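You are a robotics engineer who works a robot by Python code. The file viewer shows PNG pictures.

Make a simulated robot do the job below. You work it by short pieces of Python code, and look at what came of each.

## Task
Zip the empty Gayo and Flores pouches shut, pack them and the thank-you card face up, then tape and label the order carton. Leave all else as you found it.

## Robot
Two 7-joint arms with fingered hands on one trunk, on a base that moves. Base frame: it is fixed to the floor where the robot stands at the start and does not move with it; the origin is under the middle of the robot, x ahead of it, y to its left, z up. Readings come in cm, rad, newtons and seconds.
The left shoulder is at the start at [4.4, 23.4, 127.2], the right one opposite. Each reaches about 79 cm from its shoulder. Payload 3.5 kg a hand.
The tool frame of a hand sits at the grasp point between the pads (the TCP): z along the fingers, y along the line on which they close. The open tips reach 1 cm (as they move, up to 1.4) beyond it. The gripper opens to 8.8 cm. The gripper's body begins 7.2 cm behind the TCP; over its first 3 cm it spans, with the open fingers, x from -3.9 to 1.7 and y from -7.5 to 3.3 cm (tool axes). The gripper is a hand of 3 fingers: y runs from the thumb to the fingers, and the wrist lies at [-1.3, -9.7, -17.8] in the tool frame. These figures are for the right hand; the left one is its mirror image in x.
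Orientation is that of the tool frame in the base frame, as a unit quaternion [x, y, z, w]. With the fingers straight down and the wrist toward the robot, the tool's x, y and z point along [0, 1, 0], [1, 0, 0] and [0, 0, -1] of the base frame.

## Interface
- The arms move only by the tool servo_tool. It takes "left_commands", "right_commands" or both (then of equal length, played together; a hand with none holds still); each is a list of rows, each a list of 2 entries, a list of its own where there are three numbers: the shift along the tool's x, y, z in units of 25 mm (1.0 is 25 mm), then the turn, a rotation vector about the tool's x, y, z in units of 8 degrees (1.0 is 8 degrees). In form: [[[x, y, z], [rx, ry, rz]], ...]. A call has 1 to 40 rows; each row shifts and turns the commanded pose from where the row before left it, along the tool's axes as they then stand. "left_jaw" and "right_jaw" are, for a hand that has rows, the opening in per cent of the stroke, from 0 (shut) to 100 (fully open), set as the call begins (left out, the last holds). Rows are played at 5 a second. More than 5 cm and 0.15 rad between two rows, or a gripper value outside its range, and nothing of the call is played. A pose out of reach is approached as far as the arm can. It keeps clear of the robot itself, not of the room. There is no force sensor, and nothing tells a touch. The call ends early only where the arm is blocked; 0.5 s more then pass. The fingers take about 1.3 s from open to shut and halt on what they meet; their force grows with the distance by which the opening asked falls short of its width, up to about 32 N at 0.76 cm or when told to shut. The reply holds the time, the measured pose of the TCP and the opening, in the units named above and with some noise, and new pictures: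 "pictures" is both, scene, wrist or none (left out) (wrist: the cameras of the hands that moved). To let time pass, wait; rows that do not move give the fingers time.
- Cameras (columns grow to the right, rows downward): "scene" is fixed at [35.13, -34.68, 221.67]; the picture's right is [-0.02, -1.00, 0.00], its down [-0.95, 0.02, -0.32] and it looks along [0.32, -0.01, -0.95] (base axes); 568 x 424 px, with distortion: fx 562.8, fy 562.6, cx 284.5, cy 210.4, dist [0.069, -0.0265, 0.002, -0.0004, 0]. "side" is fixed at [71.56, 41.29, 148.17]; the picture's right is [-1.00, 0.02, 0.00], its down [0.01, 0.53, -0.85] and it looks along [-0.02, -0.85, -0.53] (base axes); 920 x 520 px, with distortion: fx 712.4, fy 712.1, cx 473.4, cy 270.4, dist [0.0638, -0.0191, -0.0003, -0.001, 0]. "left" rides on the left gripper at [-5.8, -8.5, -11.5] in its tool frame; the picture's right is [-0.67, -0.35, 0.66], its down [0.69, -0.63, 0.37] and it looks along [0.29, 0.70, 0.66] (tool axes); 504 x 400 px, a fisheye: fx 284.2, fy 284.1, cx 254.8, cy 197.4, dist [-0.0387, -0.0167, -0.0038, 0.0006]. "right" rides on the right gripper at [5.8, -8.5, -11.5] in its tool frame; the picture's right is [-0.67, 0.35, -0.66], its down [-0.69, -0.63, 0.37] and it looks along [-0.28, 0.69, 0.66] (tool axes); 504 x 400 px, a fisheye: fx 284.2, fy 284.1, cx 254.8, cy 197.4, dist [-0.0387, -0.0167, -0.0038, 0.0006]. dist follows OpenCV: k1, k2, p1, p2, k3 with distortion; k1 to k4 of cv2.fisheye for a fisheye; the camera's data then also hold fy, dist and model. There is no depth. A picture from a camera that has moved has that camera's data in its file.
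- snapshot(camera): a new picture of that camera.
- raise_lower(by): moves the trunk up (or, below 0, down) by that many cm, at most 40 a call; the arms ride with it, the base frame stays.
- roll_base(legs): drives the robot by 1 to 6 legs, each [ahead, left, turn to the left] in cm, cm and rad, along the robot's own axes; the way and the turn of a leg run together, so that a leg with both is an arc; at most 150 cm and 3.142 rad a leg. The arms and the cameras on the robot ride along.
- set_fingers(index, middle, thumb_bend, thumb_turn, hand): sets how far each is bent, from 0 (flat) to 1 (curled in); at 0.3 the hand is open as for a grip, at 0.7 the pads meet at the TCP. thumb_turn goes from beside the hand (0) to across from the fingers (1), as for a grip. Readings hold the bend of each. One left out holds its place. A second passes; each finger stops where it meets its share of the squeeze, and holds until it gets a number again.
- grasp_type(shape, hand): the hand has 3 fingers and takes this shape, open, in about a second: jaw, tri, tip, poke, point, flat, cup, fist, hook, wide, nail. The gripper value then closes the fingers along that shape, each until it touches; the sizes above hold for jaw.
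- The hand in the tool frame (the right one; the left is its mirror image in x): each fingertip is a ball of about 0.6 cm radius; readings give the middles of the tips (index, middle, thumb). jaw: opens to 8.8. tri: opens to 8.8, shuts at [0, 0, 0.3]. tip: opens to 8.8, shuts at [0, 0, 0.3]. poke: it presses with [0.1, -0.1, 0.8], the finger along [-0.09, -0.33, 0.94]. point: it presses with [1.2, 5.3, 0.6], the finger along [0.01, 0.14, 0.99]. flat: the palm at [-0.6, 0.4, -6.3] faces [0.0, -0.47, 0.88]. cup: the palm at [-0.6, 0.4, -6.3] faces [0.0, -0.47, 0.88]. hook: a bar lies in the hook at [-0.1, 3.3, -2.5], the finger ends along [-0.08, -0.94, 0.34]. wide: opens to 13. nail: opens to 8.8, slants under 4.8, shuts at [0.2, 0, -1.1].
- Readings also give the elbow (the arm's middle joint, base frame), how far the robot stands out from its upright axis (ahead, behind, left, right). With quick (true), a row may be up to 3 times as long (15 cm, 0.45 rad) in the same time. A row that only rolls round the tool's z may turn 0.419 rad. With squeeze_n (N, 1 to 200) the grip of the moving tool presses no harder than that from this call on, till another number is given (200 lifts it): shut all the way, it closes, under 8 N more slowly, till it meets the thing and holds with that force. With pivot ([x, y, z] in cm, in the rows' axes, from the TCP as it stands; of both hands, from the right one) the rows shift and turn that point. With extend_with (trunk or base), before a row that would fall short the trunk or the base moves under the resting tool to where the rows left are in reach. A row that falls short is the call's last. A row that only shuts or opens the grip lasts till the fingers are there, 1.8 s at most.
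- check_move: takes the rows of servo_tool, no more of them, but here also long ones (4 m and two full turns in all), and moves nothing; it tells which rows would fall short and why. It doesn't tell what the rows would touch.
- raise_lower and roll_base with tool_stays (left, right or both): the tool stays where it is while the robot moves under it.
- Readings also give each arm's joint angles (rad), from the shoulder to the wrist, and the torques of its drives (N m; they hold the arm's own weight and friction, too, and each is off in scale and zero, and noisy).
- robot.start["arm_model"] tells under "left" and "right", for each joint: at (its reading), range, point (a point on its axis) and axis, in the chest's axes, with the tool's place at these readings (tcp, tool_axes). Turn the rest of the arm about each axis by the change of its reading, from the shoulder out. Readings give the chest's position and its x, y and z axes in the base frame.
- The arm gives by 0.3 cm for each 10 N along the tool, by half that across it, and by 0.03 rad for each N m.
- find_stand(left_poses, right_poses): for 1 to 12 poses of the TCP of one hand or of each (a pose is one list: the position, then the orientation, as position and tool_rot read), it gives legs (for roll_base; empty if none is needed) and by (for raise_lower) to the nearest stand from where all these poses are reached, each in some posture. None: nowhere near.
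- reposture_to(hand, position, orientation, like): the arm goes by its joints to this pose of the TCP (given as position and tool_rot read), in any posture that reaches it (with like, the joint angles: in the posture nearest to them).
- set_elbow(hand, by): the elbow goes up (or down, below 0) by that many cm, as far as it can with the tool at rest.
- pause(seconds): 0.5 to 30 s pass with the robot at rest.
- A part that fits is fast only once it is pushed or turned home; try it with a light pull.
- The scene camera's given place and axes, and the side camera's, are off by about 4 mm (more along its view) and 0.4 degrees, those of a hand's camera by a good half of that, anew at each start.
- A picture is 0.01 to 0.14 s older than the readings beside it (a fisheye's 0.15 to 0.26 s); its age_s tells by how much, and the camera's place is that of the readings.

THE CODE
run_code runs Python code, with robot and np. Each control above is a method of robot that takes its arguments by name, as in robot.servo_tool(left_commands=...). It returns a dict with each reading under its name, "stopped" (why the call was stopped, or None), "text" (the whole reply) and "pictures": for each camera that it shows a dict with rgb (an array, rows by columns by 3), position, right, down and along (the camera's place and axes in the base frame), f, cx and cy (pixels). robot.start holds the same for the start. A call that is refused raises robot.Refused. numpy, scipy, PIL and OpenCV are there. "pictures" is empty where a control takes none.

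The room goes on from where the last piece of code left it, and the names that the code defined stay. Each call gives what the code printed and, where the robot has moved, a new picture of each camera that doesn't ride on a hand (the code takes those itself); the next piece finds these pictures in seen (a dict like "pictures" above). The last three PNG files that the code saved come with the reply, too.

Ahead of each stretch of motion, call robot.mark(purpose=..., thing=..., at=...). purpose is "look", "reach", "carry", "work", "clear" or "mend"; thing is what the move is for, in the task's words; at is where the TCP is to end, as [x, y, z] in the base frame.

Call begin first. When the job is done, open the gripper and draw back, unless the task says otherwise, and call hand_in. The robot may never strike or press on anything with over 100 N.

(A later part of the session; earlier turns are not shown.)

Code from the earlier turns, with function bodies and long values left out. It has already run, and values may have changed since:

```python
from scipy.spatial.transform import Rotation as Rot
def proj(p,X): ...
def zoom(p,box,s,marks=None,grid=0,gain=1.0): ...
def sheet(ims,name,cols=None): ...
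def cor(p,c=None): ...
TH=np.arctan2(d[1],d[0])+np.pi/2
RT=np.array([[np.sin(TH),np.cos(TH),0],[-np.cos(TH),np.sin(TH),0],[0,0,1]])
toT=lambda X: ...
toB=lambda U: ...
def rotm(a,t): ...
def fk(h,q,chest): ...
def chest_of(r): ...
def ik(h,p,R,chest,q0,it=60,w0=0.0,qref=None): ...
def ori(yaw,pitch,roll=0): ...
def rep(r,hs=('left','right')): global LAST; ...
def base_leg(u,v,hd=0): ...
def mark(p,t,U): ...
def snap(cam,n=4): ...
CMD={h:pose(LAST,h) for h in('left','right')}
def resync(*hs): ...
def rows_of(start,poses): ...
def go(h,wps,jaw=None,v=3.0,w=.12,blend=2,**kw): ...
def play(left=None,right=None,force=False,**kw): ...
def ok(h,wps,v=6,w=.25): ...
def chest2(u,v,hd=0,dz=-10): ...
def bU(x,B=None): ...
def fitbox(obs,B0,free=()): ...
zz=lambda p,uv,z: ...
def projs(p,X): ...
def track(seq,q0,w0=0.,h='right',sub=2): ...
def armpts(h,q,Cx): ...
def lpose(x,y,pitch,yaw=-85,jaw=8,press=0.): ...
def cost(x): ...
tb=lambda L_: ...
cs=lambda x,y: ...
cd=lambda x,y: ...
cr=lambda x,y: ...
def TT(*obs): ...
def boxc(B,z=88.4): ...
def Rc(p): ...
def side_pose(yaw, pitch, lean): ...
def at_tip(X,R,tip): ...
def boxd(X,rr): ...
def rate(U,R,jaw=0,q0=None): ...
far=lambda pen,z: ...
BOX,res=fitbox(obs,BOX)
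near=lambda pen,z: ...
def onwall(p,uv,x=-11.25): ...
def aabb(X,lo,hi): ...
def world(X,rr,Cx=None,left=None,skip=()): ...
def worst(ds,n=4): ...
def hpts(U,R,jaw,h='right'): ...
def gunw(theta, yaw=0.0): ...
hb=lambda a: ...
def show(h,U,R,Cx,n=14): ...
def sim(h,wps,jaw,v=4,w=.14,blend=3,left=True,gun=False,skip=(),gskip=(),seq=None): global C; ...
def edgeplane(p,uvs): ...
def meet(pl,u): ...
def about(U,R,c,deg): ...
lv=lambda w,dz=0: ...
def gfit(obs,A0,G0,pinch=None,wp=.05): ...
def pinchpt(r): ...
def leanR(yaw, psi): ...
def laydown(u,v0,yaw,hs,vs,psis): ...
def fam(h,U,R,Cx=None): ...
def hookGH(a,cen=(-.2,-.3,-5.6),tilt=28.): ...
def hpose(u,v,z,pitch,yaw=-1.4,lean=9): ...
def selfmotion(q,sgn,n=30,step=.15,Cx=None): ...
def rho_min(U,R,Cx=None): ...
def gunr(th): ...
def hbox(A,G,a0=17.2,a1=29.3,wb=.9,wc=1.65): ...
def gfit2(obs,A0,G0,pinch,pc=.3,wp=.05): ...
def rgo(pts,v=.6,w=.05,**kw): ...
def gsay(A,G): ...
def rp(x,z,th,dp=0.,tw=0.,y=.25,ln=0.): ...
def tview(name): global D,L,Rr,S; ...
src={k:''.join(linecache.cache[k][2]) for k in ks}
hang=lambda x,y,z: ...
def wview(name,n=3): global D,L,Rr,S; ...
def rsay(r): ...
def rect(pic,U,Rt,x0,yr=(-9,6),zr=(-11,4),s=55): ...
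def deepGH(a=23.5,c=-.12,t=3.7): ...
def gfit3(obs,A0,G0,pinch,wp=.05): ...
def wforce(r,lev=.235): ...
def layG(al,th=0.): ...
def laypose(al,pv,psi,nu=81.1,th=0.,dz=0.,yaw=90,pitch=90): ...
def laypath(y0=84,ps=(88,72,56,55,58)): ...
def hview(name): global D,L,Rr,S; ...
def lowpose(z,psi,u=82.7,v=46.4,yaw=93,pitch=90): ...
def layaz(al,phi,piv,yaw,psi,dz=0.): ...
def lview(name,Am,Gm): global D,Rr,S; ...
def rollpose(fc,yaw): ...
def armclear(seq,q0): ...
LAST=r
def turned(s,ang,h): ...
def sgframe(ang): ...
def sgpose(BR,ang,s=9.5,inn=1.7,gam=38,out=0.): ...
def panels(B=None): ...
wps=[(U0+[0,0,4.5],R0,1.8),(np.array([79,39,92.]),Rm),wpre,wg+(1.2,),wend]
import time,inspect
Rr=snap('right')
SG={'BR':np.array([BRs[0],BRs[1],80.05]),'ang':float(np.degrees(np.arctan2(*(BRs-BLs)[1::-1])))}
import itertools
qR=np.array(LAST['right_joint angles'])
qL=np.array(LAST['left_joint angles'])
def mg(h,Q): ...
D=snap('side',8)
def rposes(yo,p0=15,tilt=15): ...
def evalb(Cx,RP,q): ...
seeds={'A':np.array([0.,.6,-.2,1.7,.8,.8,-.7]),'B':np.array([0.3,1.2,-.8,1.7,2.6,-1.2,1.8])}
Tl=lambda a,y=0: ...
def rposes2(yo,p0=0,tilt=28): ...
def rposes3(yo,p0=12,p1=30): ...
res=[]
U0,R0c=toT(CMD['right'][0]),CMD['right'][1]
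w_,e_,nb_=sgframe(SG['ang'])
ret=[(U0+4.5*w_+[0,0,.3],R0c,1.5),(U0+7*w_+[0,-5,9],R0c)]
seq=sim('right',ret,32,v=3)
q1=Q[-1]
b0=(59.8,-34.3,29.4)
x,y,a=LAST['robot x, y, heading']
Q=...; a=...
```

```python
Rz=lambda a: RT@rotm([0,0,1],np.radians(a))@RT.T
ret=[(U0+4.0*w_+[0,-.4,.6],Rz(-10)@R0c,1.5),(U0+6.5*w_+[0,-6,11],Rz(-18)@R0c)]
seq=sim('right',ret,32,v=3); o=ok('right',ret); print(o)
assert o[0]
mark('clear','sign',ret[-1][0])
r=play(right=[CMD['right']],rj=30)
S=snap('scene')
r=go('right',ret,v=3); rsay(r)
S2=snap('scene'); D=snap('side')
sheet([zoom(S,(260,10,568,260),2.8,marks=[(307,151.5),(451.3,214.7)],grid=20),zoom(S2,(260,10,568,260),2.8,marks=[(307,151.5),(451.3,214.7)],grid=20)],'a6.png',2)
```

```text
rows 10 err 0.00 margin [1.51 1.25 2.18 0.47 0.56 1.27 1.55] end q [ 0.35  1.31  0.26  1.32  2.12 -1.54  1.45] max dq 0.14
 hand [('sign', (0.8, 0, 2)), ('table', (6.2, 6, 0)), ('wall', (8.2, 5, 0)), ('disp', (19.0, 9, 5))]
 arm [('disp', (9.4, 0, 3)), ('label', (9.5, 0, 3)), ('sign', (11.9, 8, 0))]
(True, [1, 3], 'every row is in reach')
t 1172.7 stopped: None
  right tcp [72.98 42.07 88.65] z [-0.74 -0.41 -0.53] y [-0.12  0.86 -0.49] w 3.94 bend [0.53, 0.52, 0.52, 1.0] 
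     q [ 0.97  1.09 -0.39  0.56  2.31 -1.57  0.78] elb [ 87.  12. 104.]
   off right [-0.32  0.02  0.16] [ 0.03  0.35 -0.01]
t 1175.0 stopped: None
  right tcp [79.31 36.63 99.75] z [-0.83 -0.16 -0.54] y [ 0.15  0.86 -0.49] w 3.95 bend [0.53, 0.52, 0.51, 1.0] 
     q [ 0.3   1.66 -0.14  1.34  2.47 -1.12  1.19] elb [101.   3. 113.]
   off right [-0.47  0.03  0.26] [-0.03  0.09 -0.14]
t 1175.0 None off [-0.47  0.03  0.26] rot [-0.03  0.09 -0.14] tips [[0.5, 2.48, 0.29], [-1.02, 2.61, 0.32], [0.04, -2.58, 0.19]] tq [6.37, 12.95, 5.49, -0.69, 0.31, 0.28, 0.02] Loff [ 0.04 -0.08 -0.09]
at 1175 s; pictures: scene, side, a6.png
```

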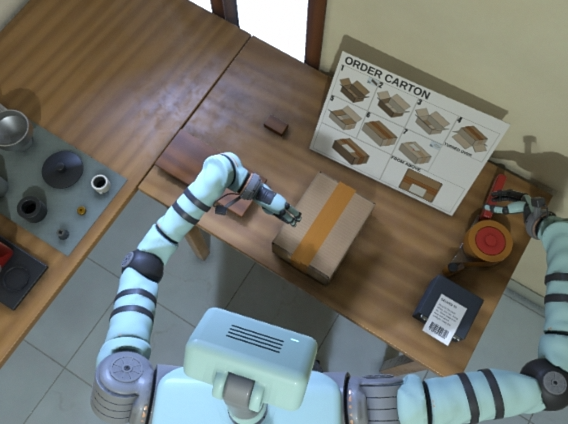

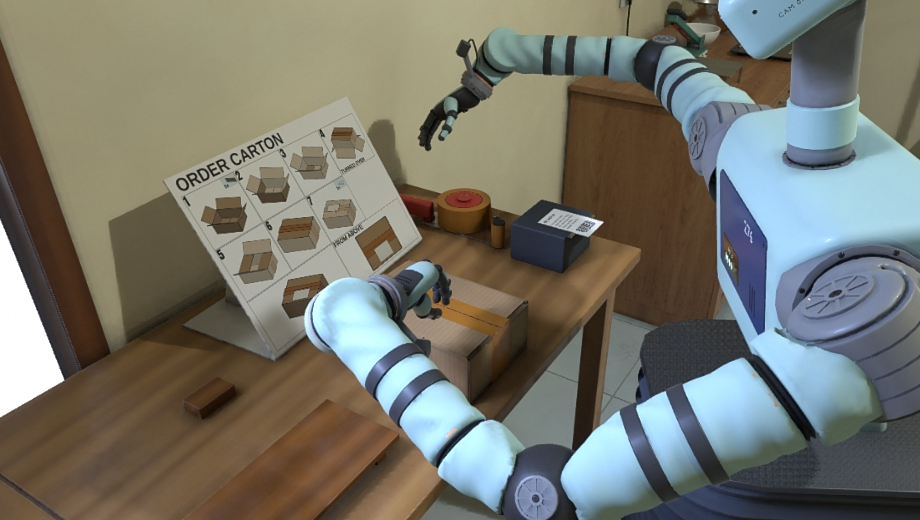

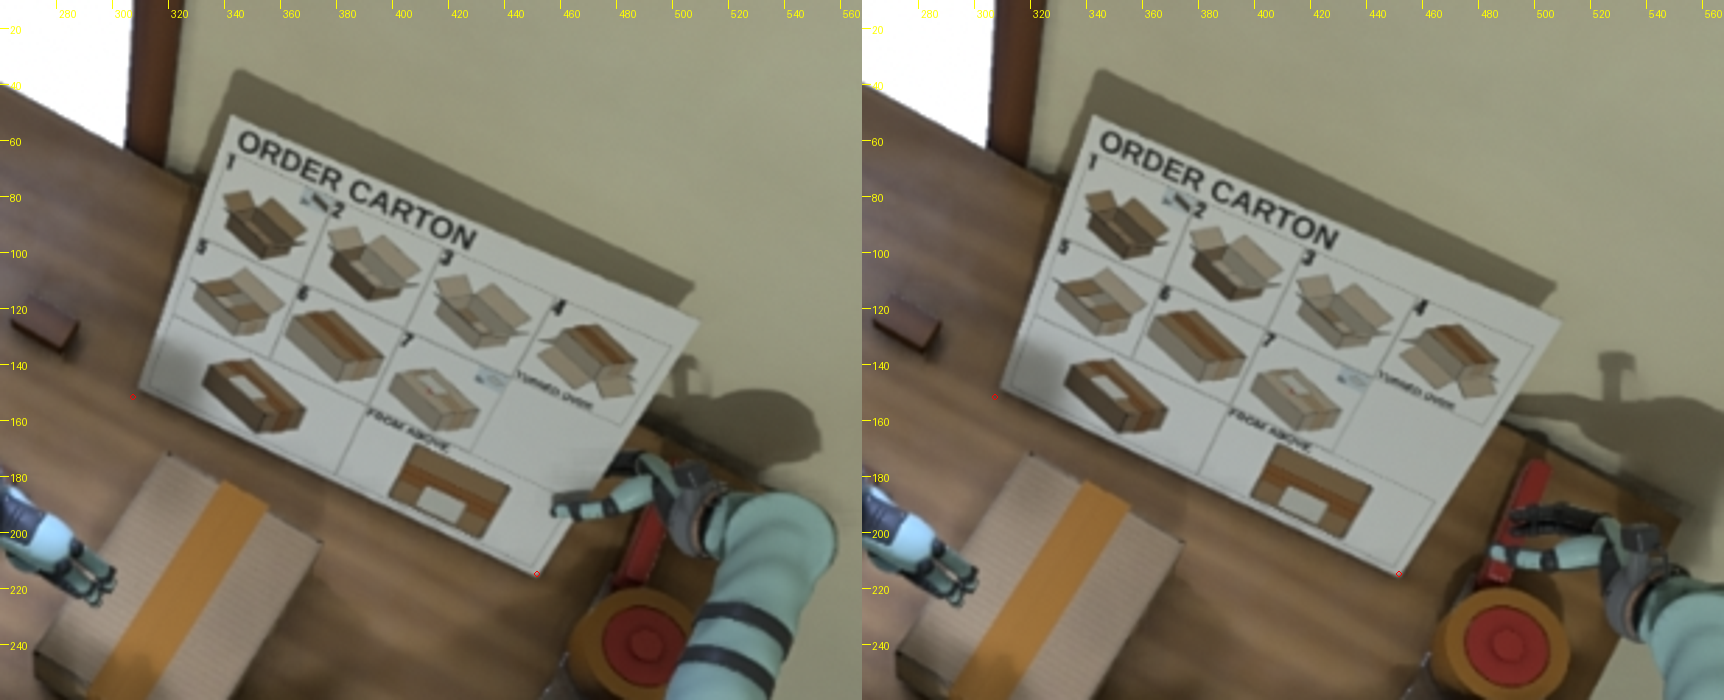

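```python
print('start stand',toT(np.zeros(3)),np.degrees(-TH))
qL=np.array(LAST['left_joint angles']); UL,RL=toT(CMD['left'][0]),CMD['left'][1]
q=qL.copy()
for t in np.linspace(0,1,6):
    Cx=chest2(59.8+t*(48-59.8),-34.3+t*(-47+34.3),29.3*(1-t),-13.5); q,e,Pj=ik('left',CMD['left'][0],RL,Cx,q,it=30,w0=.05); a,ra=armpts('left',q,Cx); print(round(e,2),q.round(2),sorted(world(a[3:],ra[3:]).items(),key=lambda kv:kv[1][0])[:2])
leg=base_leg(48,-47,0); print(leg)
mark('reach','label',[84.3,6.2,87.4])
r=robot.roll_base(legs=[leg],tool_stays='left'); rep(r); resync()
x,y,a=r['robot x, y, heading']; print(toT(np.array([x,y,0])),np.degrees(a-TH))
```

```text
start stand [ 51.34 -73.23   0.  ] 33.2530883186462
0.0 [ 1.08  0.3  -0.48  1.27  2.4  -1.73 -0.62] [('shelf', (14.5, 8)), ('table', (15.4, 6))]
0.0 [ 1.03  0.31 -0.41  1.3   2.32 -1.7  -0.59] [('shelf', (14.3, 8)), ('table', (14.8, 6))]
0.0 [ 1.    0.33 -0.34  1.32  2.26 -1.68 -0.56] [('shelf', (14.1, 8)), ('table', (14.4, 6))]
0.0 [ 0.97  0.35 -0.28  1.34  2.2  -1.66 -0.55] [('shelf', (13.9, 8)), ('table', (14.1, 6))]
0.0 [ 0.94  0.38 -0.21  1.34  2.15 -1.63 -0.53] [('shelf', (13.8, 8)), ('table', (13.9, 6))]
0.0 [ 0.92  0.41 -0.15  1.34  2.11 -1.62 -0.53] [('table', (13.8, 6)), ('shelf', (13.8, 8))]
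[-9.365817946099416, 14.757582797877012, -0.5103758776168414]
t 1179.9 stopped: None
  left tcp [42.25  9.74 93.81] z [ 0.56  0.04 -0.83] y [0.82 0.08 0.56] w 0.72 bend [0.67, 0.67, 0.66, 1.0] 
     q [ 0.96  0.57 -0.35  1.37  2.23 -1.42 -0.61] elb [ 13. -16.  95.]
  right tcp [100.26   5.3   99.59] z [-0.8   0.27 -0.54] y [ 0.55  0.68 -0.49] w 3.95 bend [0.53, 0.52, 0.51, 1.0] 
     q [ 0.3   1.66 -0.14  1.33  2.47 -1.12  1.19] elb [102. -35. 113.]
[ 47.98 -46.79   0.  ] 0.13612776008462085
at 1180 s; pictures: scene, side
```

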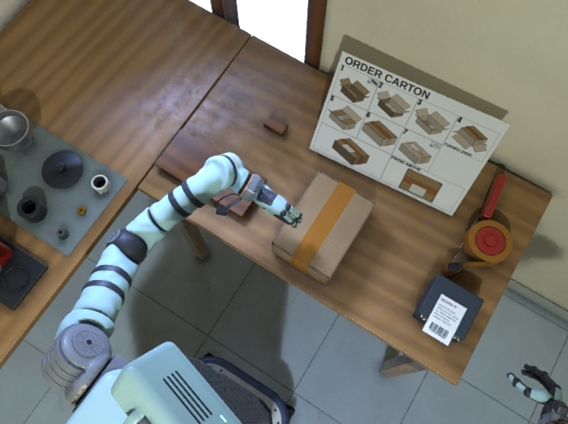

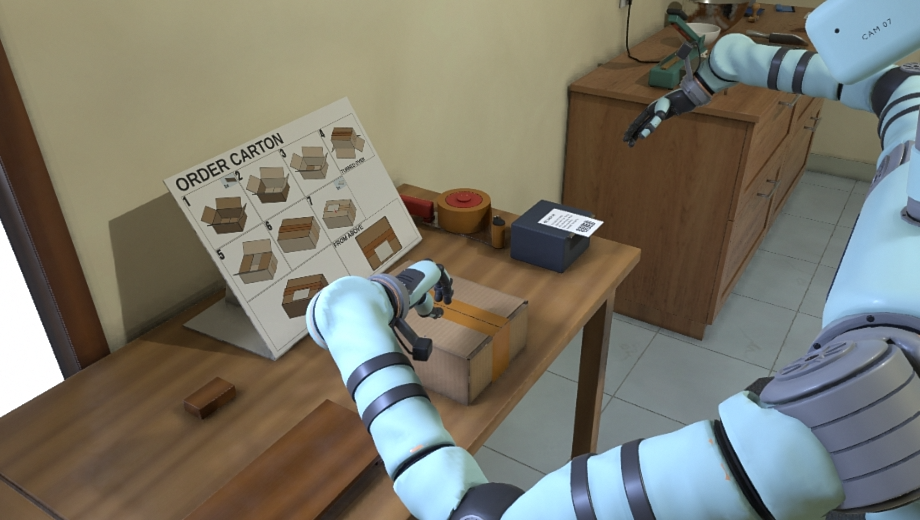

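```python
S=snap('scene',10); D=snap('side',10); S_pre,D_pre=S,D
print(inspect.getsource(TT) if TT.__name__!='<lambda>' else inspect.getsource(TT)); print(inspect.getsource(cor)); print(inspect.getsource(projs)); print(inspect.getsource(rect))
LB=np.array([[81.0,5.0,87.4],[87.65,4.9,87.4],[87.6,15.0,87.4],[80.9,15.1,87.4]])
pr=lambda p,Us:[proj(cor(p),toB(U)) for U in Us]
bc=boxc(BOX)
sheet([zoom(S,(405,270,490,355),10,marks=pr(S,LB),grid=10),zoom(D,(505,190,615,275),9,marks=pr(D,LB),grid=10),zoom(S,(262,162,386,292),7,marks=pr(S,bc),grid=10),zoom(D,(405,260,545,410),6,marks=pr(D,bc),grid=10)],'a7.png',2)
import re
for k in sorted(src,key=lambda s:int(s[4:]) if s[4:].isdigit() else 0):
    for l in src[k].split('\n'):
        if re.search(r"BOX\s*=|BOX\['gam'\]\s*=|BOX.update",l): print(k,l[:150])
```

```text
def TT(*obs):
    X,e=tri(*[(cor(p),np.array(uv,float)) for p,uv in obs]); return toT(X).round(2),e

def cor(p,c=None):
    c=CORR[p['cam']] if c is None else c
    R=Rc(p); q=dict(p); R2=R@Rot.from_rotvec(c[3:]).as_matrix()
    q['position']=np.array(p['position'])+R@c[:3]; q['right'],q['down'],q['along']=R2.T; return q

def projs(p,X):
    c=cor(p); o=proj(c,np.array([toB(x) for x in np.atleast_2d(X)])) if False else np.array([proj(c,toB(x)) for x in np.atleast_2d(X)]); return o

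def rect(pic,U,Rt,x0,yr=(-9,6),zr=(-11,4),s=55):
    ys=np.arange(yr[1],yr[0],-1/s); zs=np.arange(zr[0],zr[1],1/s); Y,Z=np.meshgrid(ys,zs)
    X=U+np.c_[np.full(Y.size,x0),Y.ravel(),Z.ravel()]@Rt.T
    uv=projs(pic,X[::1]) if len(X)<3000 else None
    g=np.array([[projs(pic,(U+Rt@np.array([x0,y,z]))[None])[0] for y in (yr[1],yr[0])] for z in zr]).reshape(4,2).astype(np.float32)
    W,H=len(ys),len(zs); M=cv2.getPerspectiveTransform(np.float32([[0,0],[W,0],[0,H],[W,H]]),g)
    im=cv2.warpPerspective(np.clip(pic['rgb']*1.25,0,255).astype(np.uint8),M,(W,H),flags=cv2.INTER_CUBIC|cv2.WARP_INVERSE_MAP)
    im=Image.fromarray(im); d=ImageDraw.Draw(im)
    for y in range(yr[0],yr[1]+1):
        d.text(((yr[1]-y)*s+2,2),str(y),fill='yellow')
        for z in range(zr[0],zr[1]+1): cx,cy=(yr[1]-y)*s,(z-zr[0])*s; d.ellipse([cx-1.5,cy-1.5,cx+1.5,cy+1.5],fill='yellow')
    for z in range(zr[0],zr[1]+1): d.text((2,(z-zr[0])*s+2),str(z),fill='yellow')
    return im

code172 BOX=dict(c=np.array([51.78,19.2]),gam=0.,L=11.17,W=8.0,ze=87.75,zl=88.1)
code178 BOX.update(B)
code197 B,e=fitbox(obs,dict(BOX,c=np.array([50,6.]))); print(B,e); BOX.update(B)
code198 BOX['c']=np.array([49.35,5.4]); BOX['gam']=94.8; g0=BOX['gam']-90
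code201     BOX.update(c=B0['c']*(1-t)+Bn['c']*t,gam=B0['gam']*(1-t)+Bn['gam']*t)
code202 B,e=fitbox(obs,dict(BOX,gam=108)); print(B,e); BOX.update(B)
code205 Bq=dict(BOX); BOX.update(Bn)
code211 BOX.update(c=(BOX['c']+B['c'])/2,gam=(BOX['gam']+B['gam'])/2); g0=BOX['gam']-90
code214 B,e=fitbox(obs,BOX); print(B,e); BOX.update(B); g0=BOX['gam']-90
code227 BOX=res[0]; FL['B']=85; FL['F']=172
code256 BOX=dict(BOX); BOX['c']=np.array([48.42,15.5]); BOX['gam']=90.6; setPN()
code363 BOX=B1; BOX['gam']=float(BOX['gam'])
at 1180 s; pictures: a7.png
```

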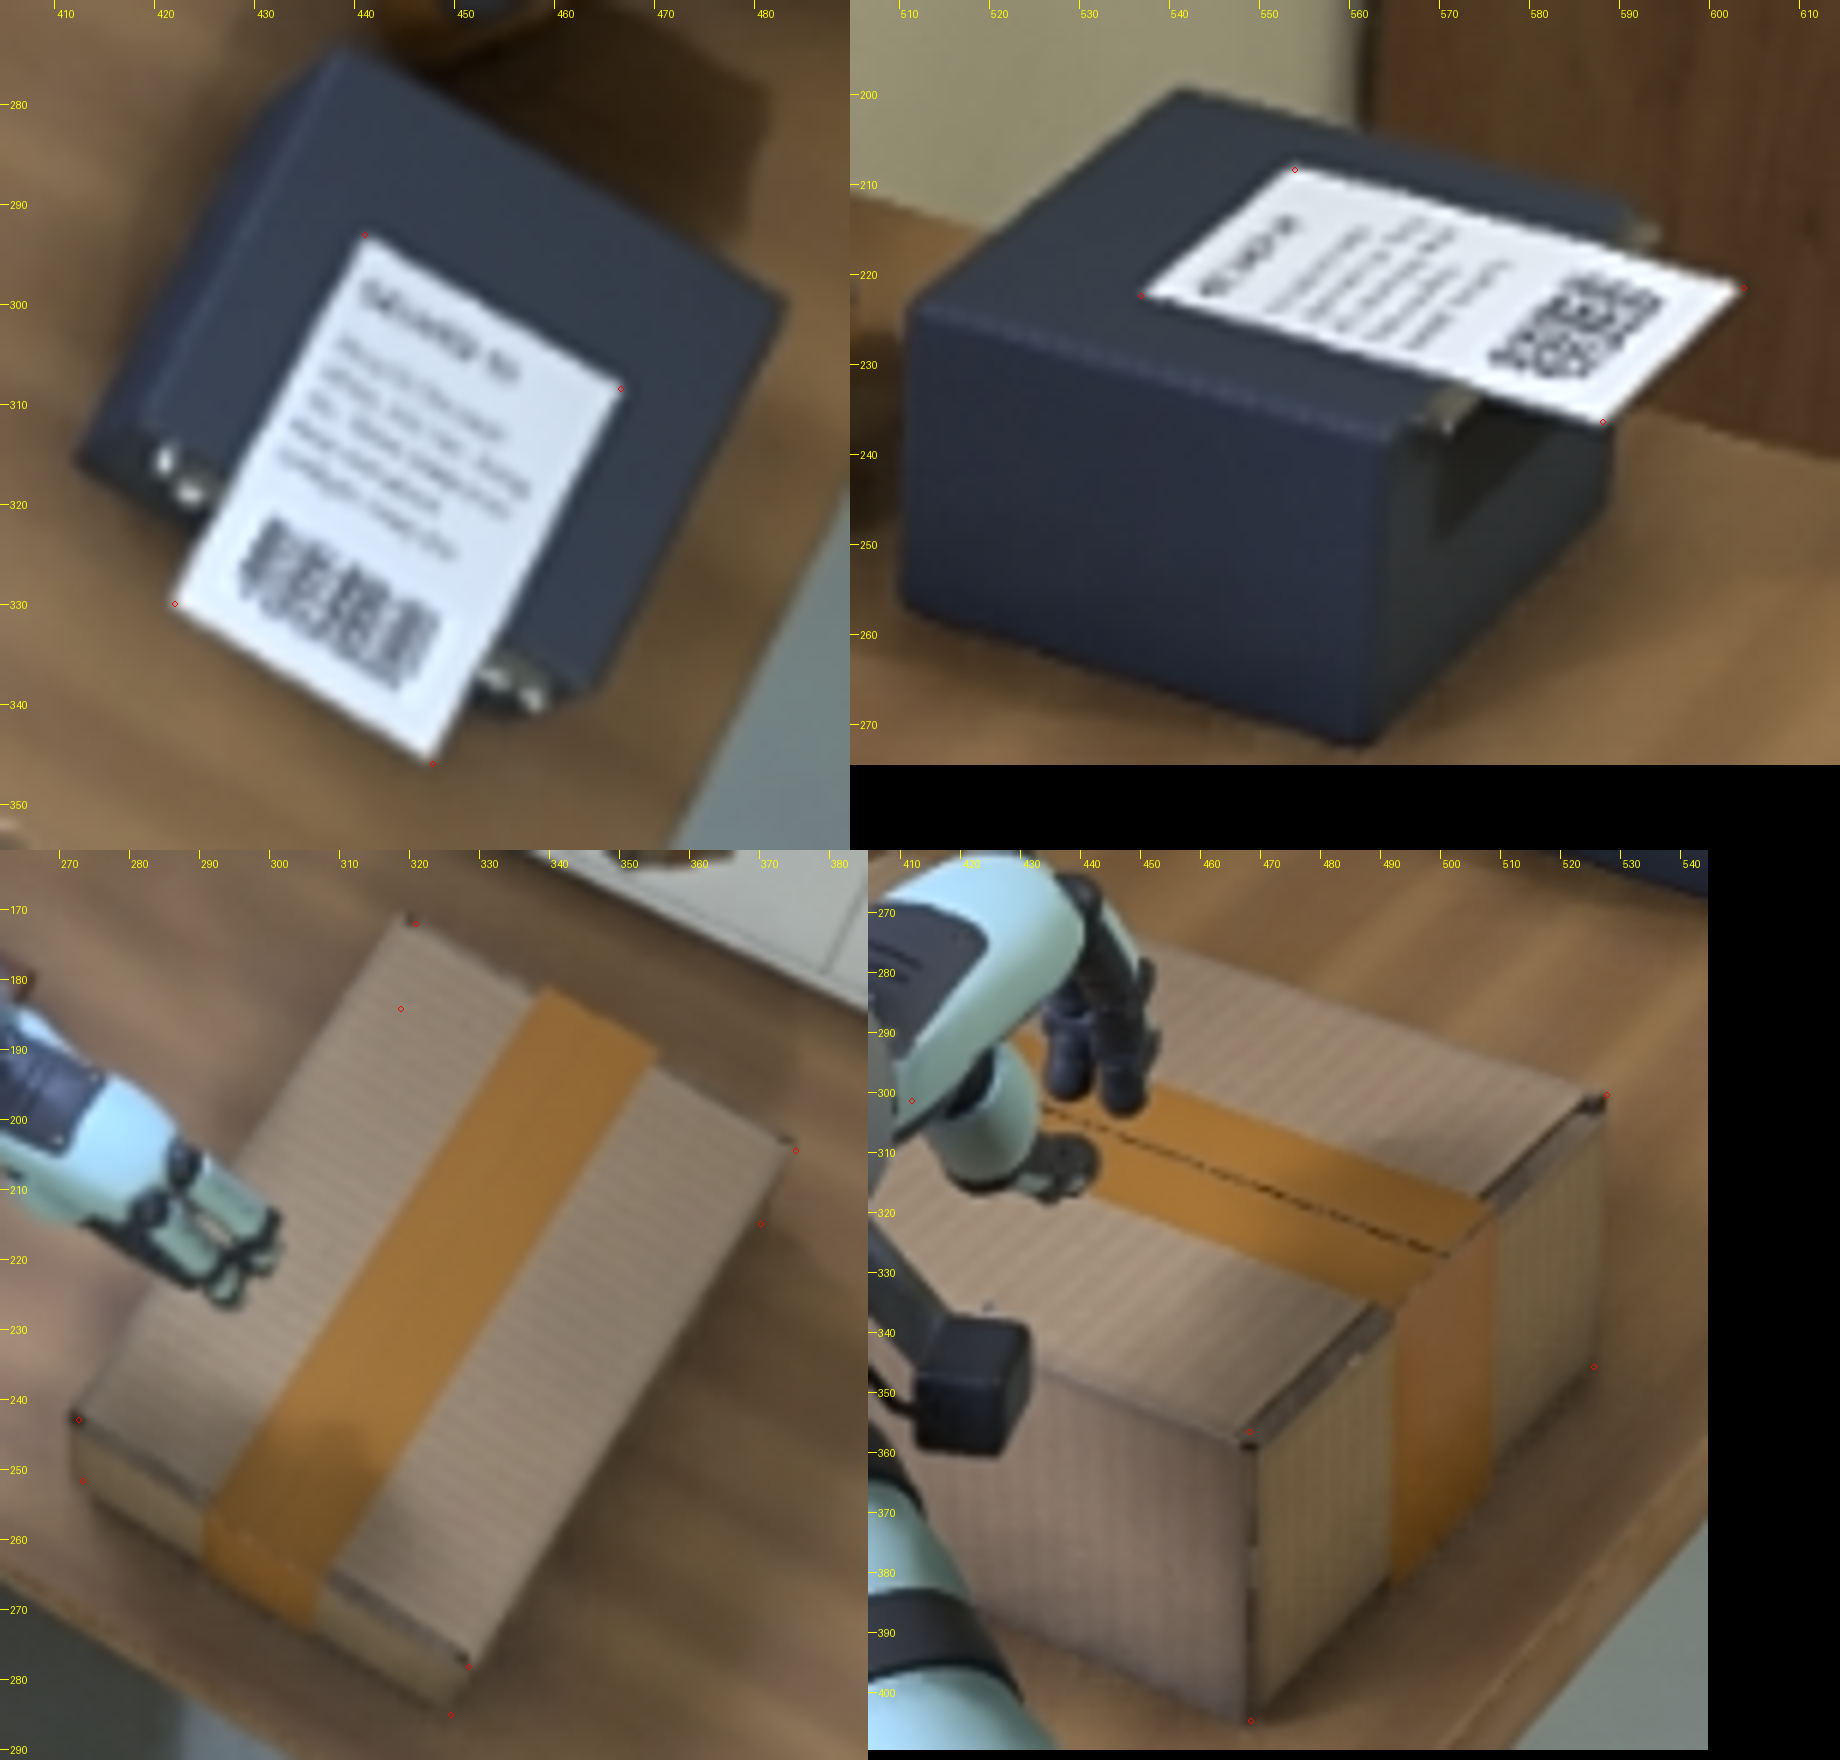

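```python
obs=[(S,(320.2,171.4),(1,1,88.1)),(S,(373.9,202.8),(1,-1,88.1)),(S,(327.8,277.1),(-1,-1,88.1)),(S,(272.4,242.5),(-1,1,88.1)),(D,(468.0,358.7),(-1,1,88.1)),(D,(526.2,301.7),(-1,-1,88.1))]
B,e=fitbox([(p,np.array(uv),k) for p,uv,k in obs],BOX); print(B,e)
BOX.update(c=B['c'],gam=float(B['gam']))
print('bar',TT((S,(420.3,317)),(D,(570.8,237.3))),TT((S,(458.7,340.5)),(D,(594.2,215.3))))
for a,b in (((421.2,330),(588.3,236.6)),((447.3,346),(603.5,221.6)),((466.5,308.4),(553.6,207.8)),((441,293),(536.8,222.3))): print(TT((S,a),(D,b)))
print('target',bU([0,-4,88.5],BOX))
C=Cx=chest_of(LAST); q1=np.array(LAST['right_joint angles'])
YO=25; dY=np.array([-np.sin(np.radians(YO)),np.cos(np.radians(YO)),0]); RG=Tl(12)@ori(YO,0); G=np.array([84.3,6.1,87.35])
for pre in (G-7*dY+[0,0,1.5],G-10*dY+[0,0,3]):
    qt,e,_=ik('right',toB(pre),RG,Cx,np.array([0.16,1.33,-.75,1.64,.77,1.37,-.27]),it=40,w0=.0)
    ds=[];pth=[];seqq=[]
    for t in np.linspace(0,1,21):
        q=q1+(qt-q1)*t; p,R,_,_=fk('right',q,Cx); X,hr=hpts(toT(p),R,35); ds.append(world(X,hr,Cx)); pth.append(toT(p).round(0).tolist()); seqq.append((p,R))
    print(pre,qt.round(2),e,pth[::2],worst(ds,3),'turn',round(np.degrees(Rot.from_matrix(seqq[0][1].T@seqq[-1][1]).magnitude())),'sum',round(np.degrees(sum(Rot.from_matrix(a[1].T@b[1]).magnitude() for a,b in zip(seqq,seqq[1:])))))
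print(ok('right',[(pre,RG)]))
sim('right',[(pre,RG),(G,RG)],35);
```

```text
{'c': array([48.39, 15.34]), 'gam': np.float64(89.31500642998267), 'L': np.float64(11.20849850032777), 'W': np.float64(8.004434442298614), 'ze': 87.75, 'zl': 88.1, 'zt': np.float64(88.18171333839186)} [-0.5  0.1  0.4  0.3  0.6  0.4 -0.   0.5 -0.5  0.1 -0.3  0.3]
bar (array([79.31,  7.52, 87.28]), [0.2, 0.1]) (array([89.24,  7.44, 87.27]), [0.3, 0.3])
(array([80.82,  4.89, 87.48]), [0.1, 0.1])
(array([87.53,  4.88, 87.43]), [0.3, 0.3])
(array([87.52, 15.  , 87.55]), [0.2, 0.2])
(array([80.88, 15.11, 87.43]), [0.1, 0.0])
target [52.39 15.29 88.5 ]
[87.26 -0.24 88.85] [ 0.13  1.35 -0.73  1.68  0.77  1.39 -0.3 ] 2.3325115711484736e-07 [[100.0, 5.0, 100.0], [101.0, 7.0, 97.0], [102.0, 8.0, 94.0], [103.0, 9.0, 92.0], [102.0, 9.0, 90.0], [101.0, 9.0, 89.0], [99.0, 9.0, 88.0], [97.0, 8.0, 88.0], [93.0, 6.0, 88.0], [90.0, 3.0, 88.0], [87.0, -0.0, 89.0]] [('label', (2.7, 0, 18)), ('disp', (3.1, 0, 17)), ('table', (4.8, 9, 17))] turn 110 sum 115
[88.53 -2.96 90.35] [ 0.02  1.45 -0.69  1.75  0.77  1.48 -0.33] 7.081486920492253e-08 [[100.0, 5.0, 100.0], [101.0, 7.0, 97.0], [102.0, 8.0, 94.0], [103.0, 8.0, 92.0], [103.0, 8.0, 90.0], [101.0, 8.0, 89.0], [99.0, 7.0, 89.0], [97.0, 6.0, 89.0], [94.0, 4.0, 89.0], [91.0, 1.0, 90.0], [89.0, -3.0, 90.0]] [('label', (5.1, 2, 17)), ('disp', (5.2, 0, 16)), ('table', (6.0, 9, 16))] turn 110 sum 116
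(True, [8], 'every row is in reach')
rows 20 err 0.00 margin [0.98 0.41 1.72 0.57 0.39 1.52 1.77] end q [ 0.37  0.01  0.85  1.52  2.29 -1.34 -1.23] max dq 0.34
 hand [('label', (1.0, 1, 19)), ('disp', (1.4, 1, 19)), ('table', (3.2, 13, 19)), ('box', (26.8, 0, 19))]
 arm [('table', (6.6, 8, 19)), ('label', (13.4, 8, 19)), ('disp', (14.8, 8, 19))]
at 1180 s; pictures: scene, side
```

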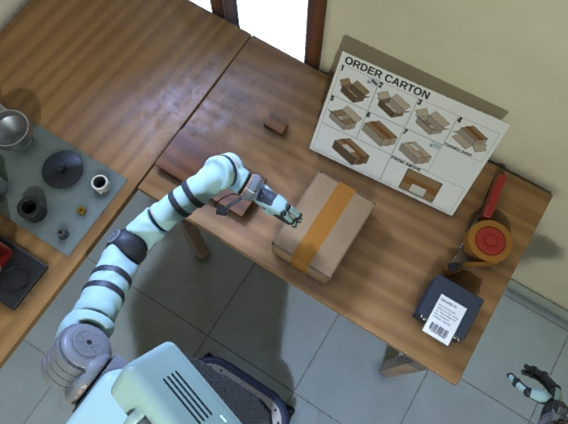

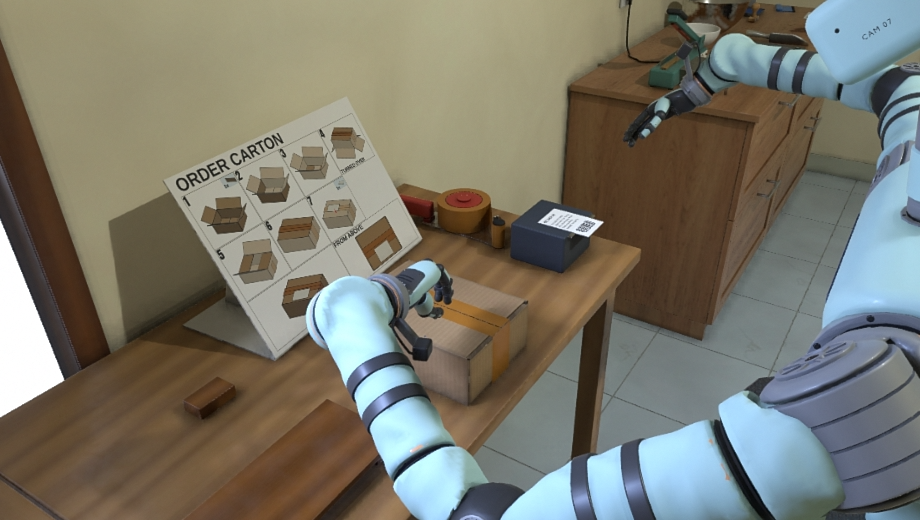

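```python
G=np.array([84.25,5.95,87.45]); pre=G-9.5*dY+[0,0,2.3]
qt,e,_=ik('right',toB(pre),RG,Cx,np.array([0.05,1.45,-.72,1.72,.8,1.45,-.33]),it=40,w0=.0); print(qt.round(2),e)
mark('reach','label',G)
r=robot.reposture_to(hand='right',position=[float(x) for x in toB(pre)],orientation=[float(x) for x in Rot.from_matrix(RG).as_quat()],like=[float(x) for x in qt]); rep(r); resync('right')
S=snap('scene'); D=snap('side'); Rr=snap('right')
sheet([zoom(S,(380,250,568,424),4,grid=20),zoom(Rr,(0,0,504,400),2,marks=pr(Rr,LB)),zoom(D,(480,150,820,380),3.5)],'a8.png',2)
wps=[(G-3*dY+[0,0,.3],RG),(G,RG),(G+[0,0,1],RG),(G+[0,1,5],Tl(18)@ori(YO,0)),(np.array([70,7,95.]),Tl(22)@ori(YO,0)),(np.array([52.4,11.3,94.]),Tl(30,-1)@ori(YO,0)),(np.array([52.4,11.3,90.5]),Tl(30,-1)@ori(YO,0)),(np.array([52.4,11.3,92.])-6*dY,Tl(30,-1)@ori(YO,0))]
print(ok('right',wps)); sim('right',wps,5);
```

```text
[ 0.05  1.43 -0.72  1.73  0.76  1.48 -0.33] 2.716635913371705e-07
Traceback (most recent call last):
  File "code492", line 4, in <module>
    r=robot.reposture_to(hand='right',position=[float(x) for x in toB(pre)],orientation=[float(x) for x in Rot.from_matrix(RG).as_quat()],like=[float(x) for x in qt]); rep(r); resync('right')
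Refused: it found no way there; nothing moved
at 1180 s; pictures: scene, side
```

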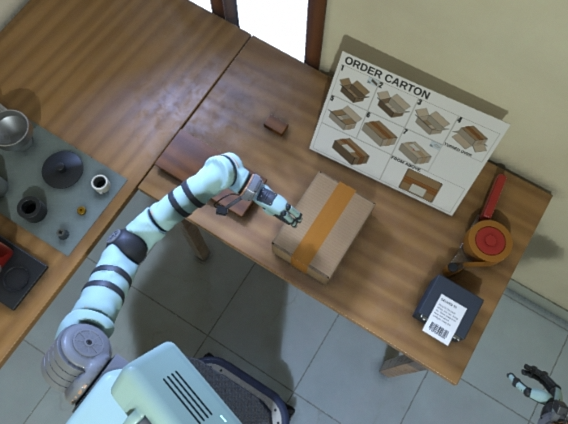

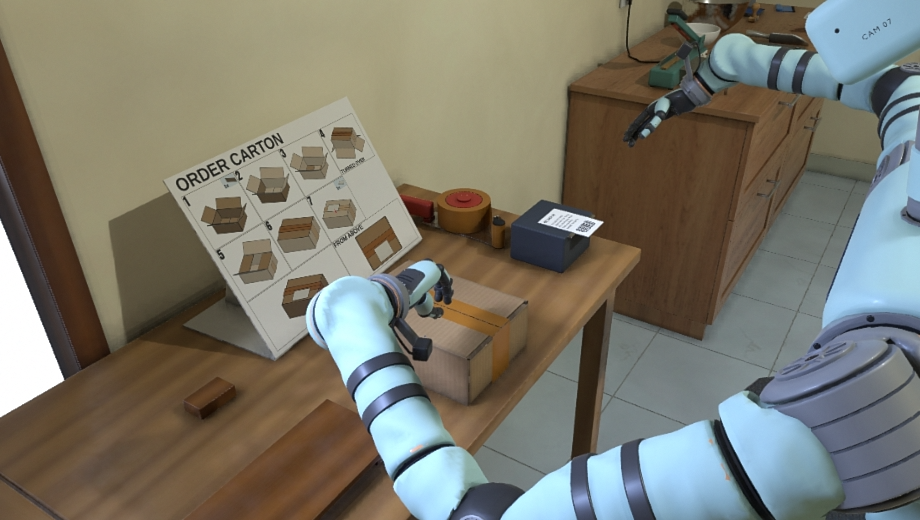

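```python
def jline(qa,qb,n):
    out=[]
    for t in np.linspace(0,1,n+1)[1:]:
        p,R,_,_=fk('right',qa+(qb-qa)*t,Cx); out.append((p,R))
    return out
def chk(ps):
    return robot.check_move(right_commands=rows_of(CMD['right'],ps))['text'].split('\n')[0]
wps=[(G,RG),(G+[0,1,5],Tl(18)@ori(YO,0)),(np.array([70,7,95.]),Tl(22)@ori(YO,0)),(np.array([52.4,11.3,94.]),Tl(30,-1)@ori(YO,0)),(np.array([52.4,11.3,90.5]),Tl(30,-1)@ori(YO,0)),(np.array([52.4,11.3,92.])-6*dY,Tl(30,-1)@ori(YO,0))]
tail=[(toB(U),R) for U,R in wps]
print('joint line',chk(jline(q1,qt,20)))
print('joint line+tail',chk(jline(q1,qt,20)+tail))
print('straight+tail',chk([(toB(pre),RG)]+tail))
sim('right',[(pre,RG)]+wps,5);
```

```text
joint line every row is in reach
joint line+tail every row is in reach
straight+tail every row is in reach
rows 31 err 0.00 margin [0.97 0.15 1.76 0.45 0.39 1.58 1.8 ] end q [ 0.14 -0.14 -0.17  2.06  0.53 -0.41 -0.22] max dq 0.37
 hand [('label', (0.3, 9, 17)), ('box', (1.3, 9, 28)), ('disp', (2.3, 2, 17)), ('table', (5.9, 10, 16))]
 arm [('table', (8.3, 8, 17)), ('box', (9.4, 8, 26)), ('label', (11.3, 8, 19))]
at 1180 s; pictures: scene, side
```

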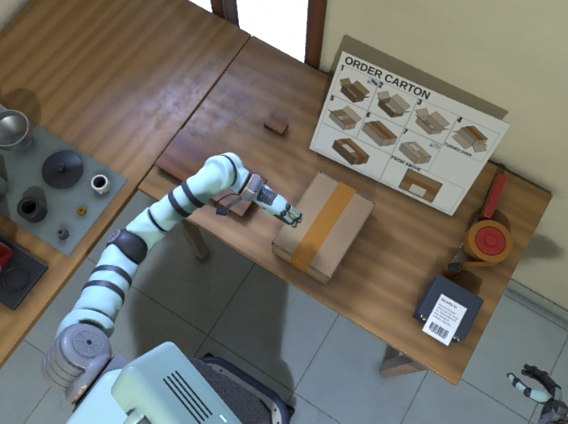

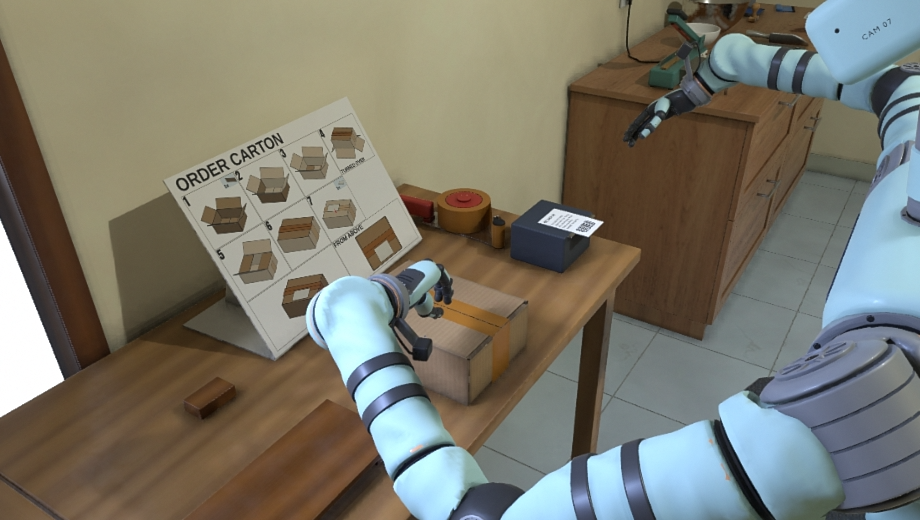

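```python
def ease(n): 
    t=np.linspace(0,1,n+1)[1:]; s=np.clip(np.minimum(t,1-t+1/n)*n/3,0.3,1); s=np.cumsum(s); return s/s[-1]
p0,R0f,_,_=fk('right',q1,Cx); dp=CMD['right'][0]-p0; dR=Rot.from_matrix(CMD['right'][1]@R0f.T)
ps=[]
for t in ease(20):
    p,R,_,_=fk('right',q1+(qt-q1)*t,Cx); ps.append((p+dp*(1-t)+toB([0,-3*np.sin(np.pi*t),0])-toB([0,0,0])*1*(1) if False else p+dp*(1-t),Rot.from_rotvec(dR.as_rotvec()*(1-t)).as_matrix()@R))
print(max(Rot.from_matrix(a[1].T@b[1]).magnitude() for a,b in zip(ps,ps[1:])))
sq=sim('right',None,30,seq=[(toT(p),R) for p,R in ps])
e,Q=track(sq,q1,w0=.05); print(Q[::2].round(2))
```

```text
0.12388551955247831
rows 20 err 0.00 margin [1.22 0.48 1.73 0.77 0.39 1.53 1.8 ] end q [ 0.13  0.08  0.84  1.74  2.45 -1.33 -1.11] max dq 0.33
 hand [('label', (4.4, 0, 16)), ('disp', (4.7, 0, 14)), ('table', (5.6, 9, 15)), ('chest', (31.1, 17, 19))]
 arm [('table', (13.6, 8, 14)), ('label', (18.6, 8, 12)), ('disp', (19.8, 8, 11))]
[[ 0.3   1.66 -0.14  1.33  2.47 -1.12  1.19]
 [ 0.28  1.53 -0.03  1.34  2.25 -1.1   1.19]
 [ 0.23  1.41  0.04  1.38  1.95 -0.93  1.08]
 [ 0.18  1.3   0.09  1.43  1.7  -0.75  0.92]
 [ 0.13  1.19  0.14  1.47  1.52 -0.57  0.7 ]
 [ 0.09  1.07  0.18  1.52  1.51 -0.4   0.32]
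 [ 0.06  0.87  0.3   1.56  1.78 -0.39 -0.3 ]
 [ 0.09  0.57  0.5   1.62  2.   -0.64 -0.76]
 [ 0.11  0.35  0.65  1.67  2.19 -0.91 -1.01]
 [ 0.12  0.17  0.77  1.71  2.37 -1.18 -1.12]
 [ 0.13  0.08  0.84  1.74  2.45 -1.33 -1.11]]
at 1180 s; pictures: none, as the robot has not moved
```

```python
done=False
for off,pt in (([89.5,-5,94],14),([91,-8,97],18),([93,-8,100],22)):
    Rt_=Tl(pt)@ori(YO,0); qt,e,_=ik('right',toB(np.array(off,float)),Rt_,Cx,np.array([0.05,1.45,-.72,1.72,.8,1.45,-.33]),it=40,w0=.0); print(off,qt.round(2))
    try:
        r=robot.reposture_to(hand='right',position=[float(x) for x in toB(np.array(off,float))],orientation=[float(x) for x in Rot.from_matrix(Rt_).as_quat()],like=[float(x) for x in qt]); rep(r); resync('right'); done=True; break
    except robot.Refused as ex: print(ex)
if done:
    S=snap('scene'); D=snap('side'); Rr=snap('right')
    sheet([zoom(S,(380,250,568,424),4,grid=20),zoom(Rr,(0,0,504,400),2,marks=pr(Rr,LB)),zoom(D,(480,150,820,380),3.5)],'a8.png',2)
    print(ok('right',[(G-4*dY+[0,0,.4],RG)]+wps)); sim('right',[(G-4*dY+[0,0,.4],RG)]+wps,5);
```

```text
[89.5, -5, 94] [-0.1   1.65 -0.65  1.89  0.85  1.57 -0.37]
it found no way there; nothing moved
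[91, -8, 97] [-0.29  1.92 -0.63  2.    0.89  1.8  -0.43]
it found no way there; nothing moved
[93, -8, 100] [-0.3   2.14 -0.72  2.02  0.94  1.95 -0.37]
t 1183.3 stopped: None
  left tcp [42.22  9.73 93.82] z [ 0.56  0.04 -0.83] y [0.82 0.08 0.56] w 0.72 bend [0.67, 0.67, 0.66, 1.0] 
     q [ 0.96  0.57 -0.35  1.37  2.23 -1.42 -0.61] elb [ 13. -16.  95.]
  right tcp [ 93.06  -8.16 100.04] z [-0.42  0.84 -0.34] y [-0.    0.37  0.93] w 3.94 bend [0.53, 0.52, 0.51, 1.0] 
     q [-0.21  2.15 -0.81  2.04  0.93  1.94 -0.36] elb [ 99. -36. 124.]
(True, [3, 4, 5, 8, 12, 13, 15], 'every row is in reach')
rows 21 err 0.00 margin [0.95 0.42 1.58 0.42 0.84 0.92 1.43] end q [ 0.69  0.8  -0.99  2.09  1.95  1.07 -1.57] max dq 0.22
 hand [('label', (0.2, 2, 6)), ('box', (1.3, 9, 18)), ('disp', (2.2, 2, 7)), ('table', (6.0, 13, 6))]
 arm [('table', (8.1, 8, 7)), ('box', (9.3, 8, 16)), ('label', (11.4, 8, 9))]
at 1183 s; pictures: scene, side, a8.png
```

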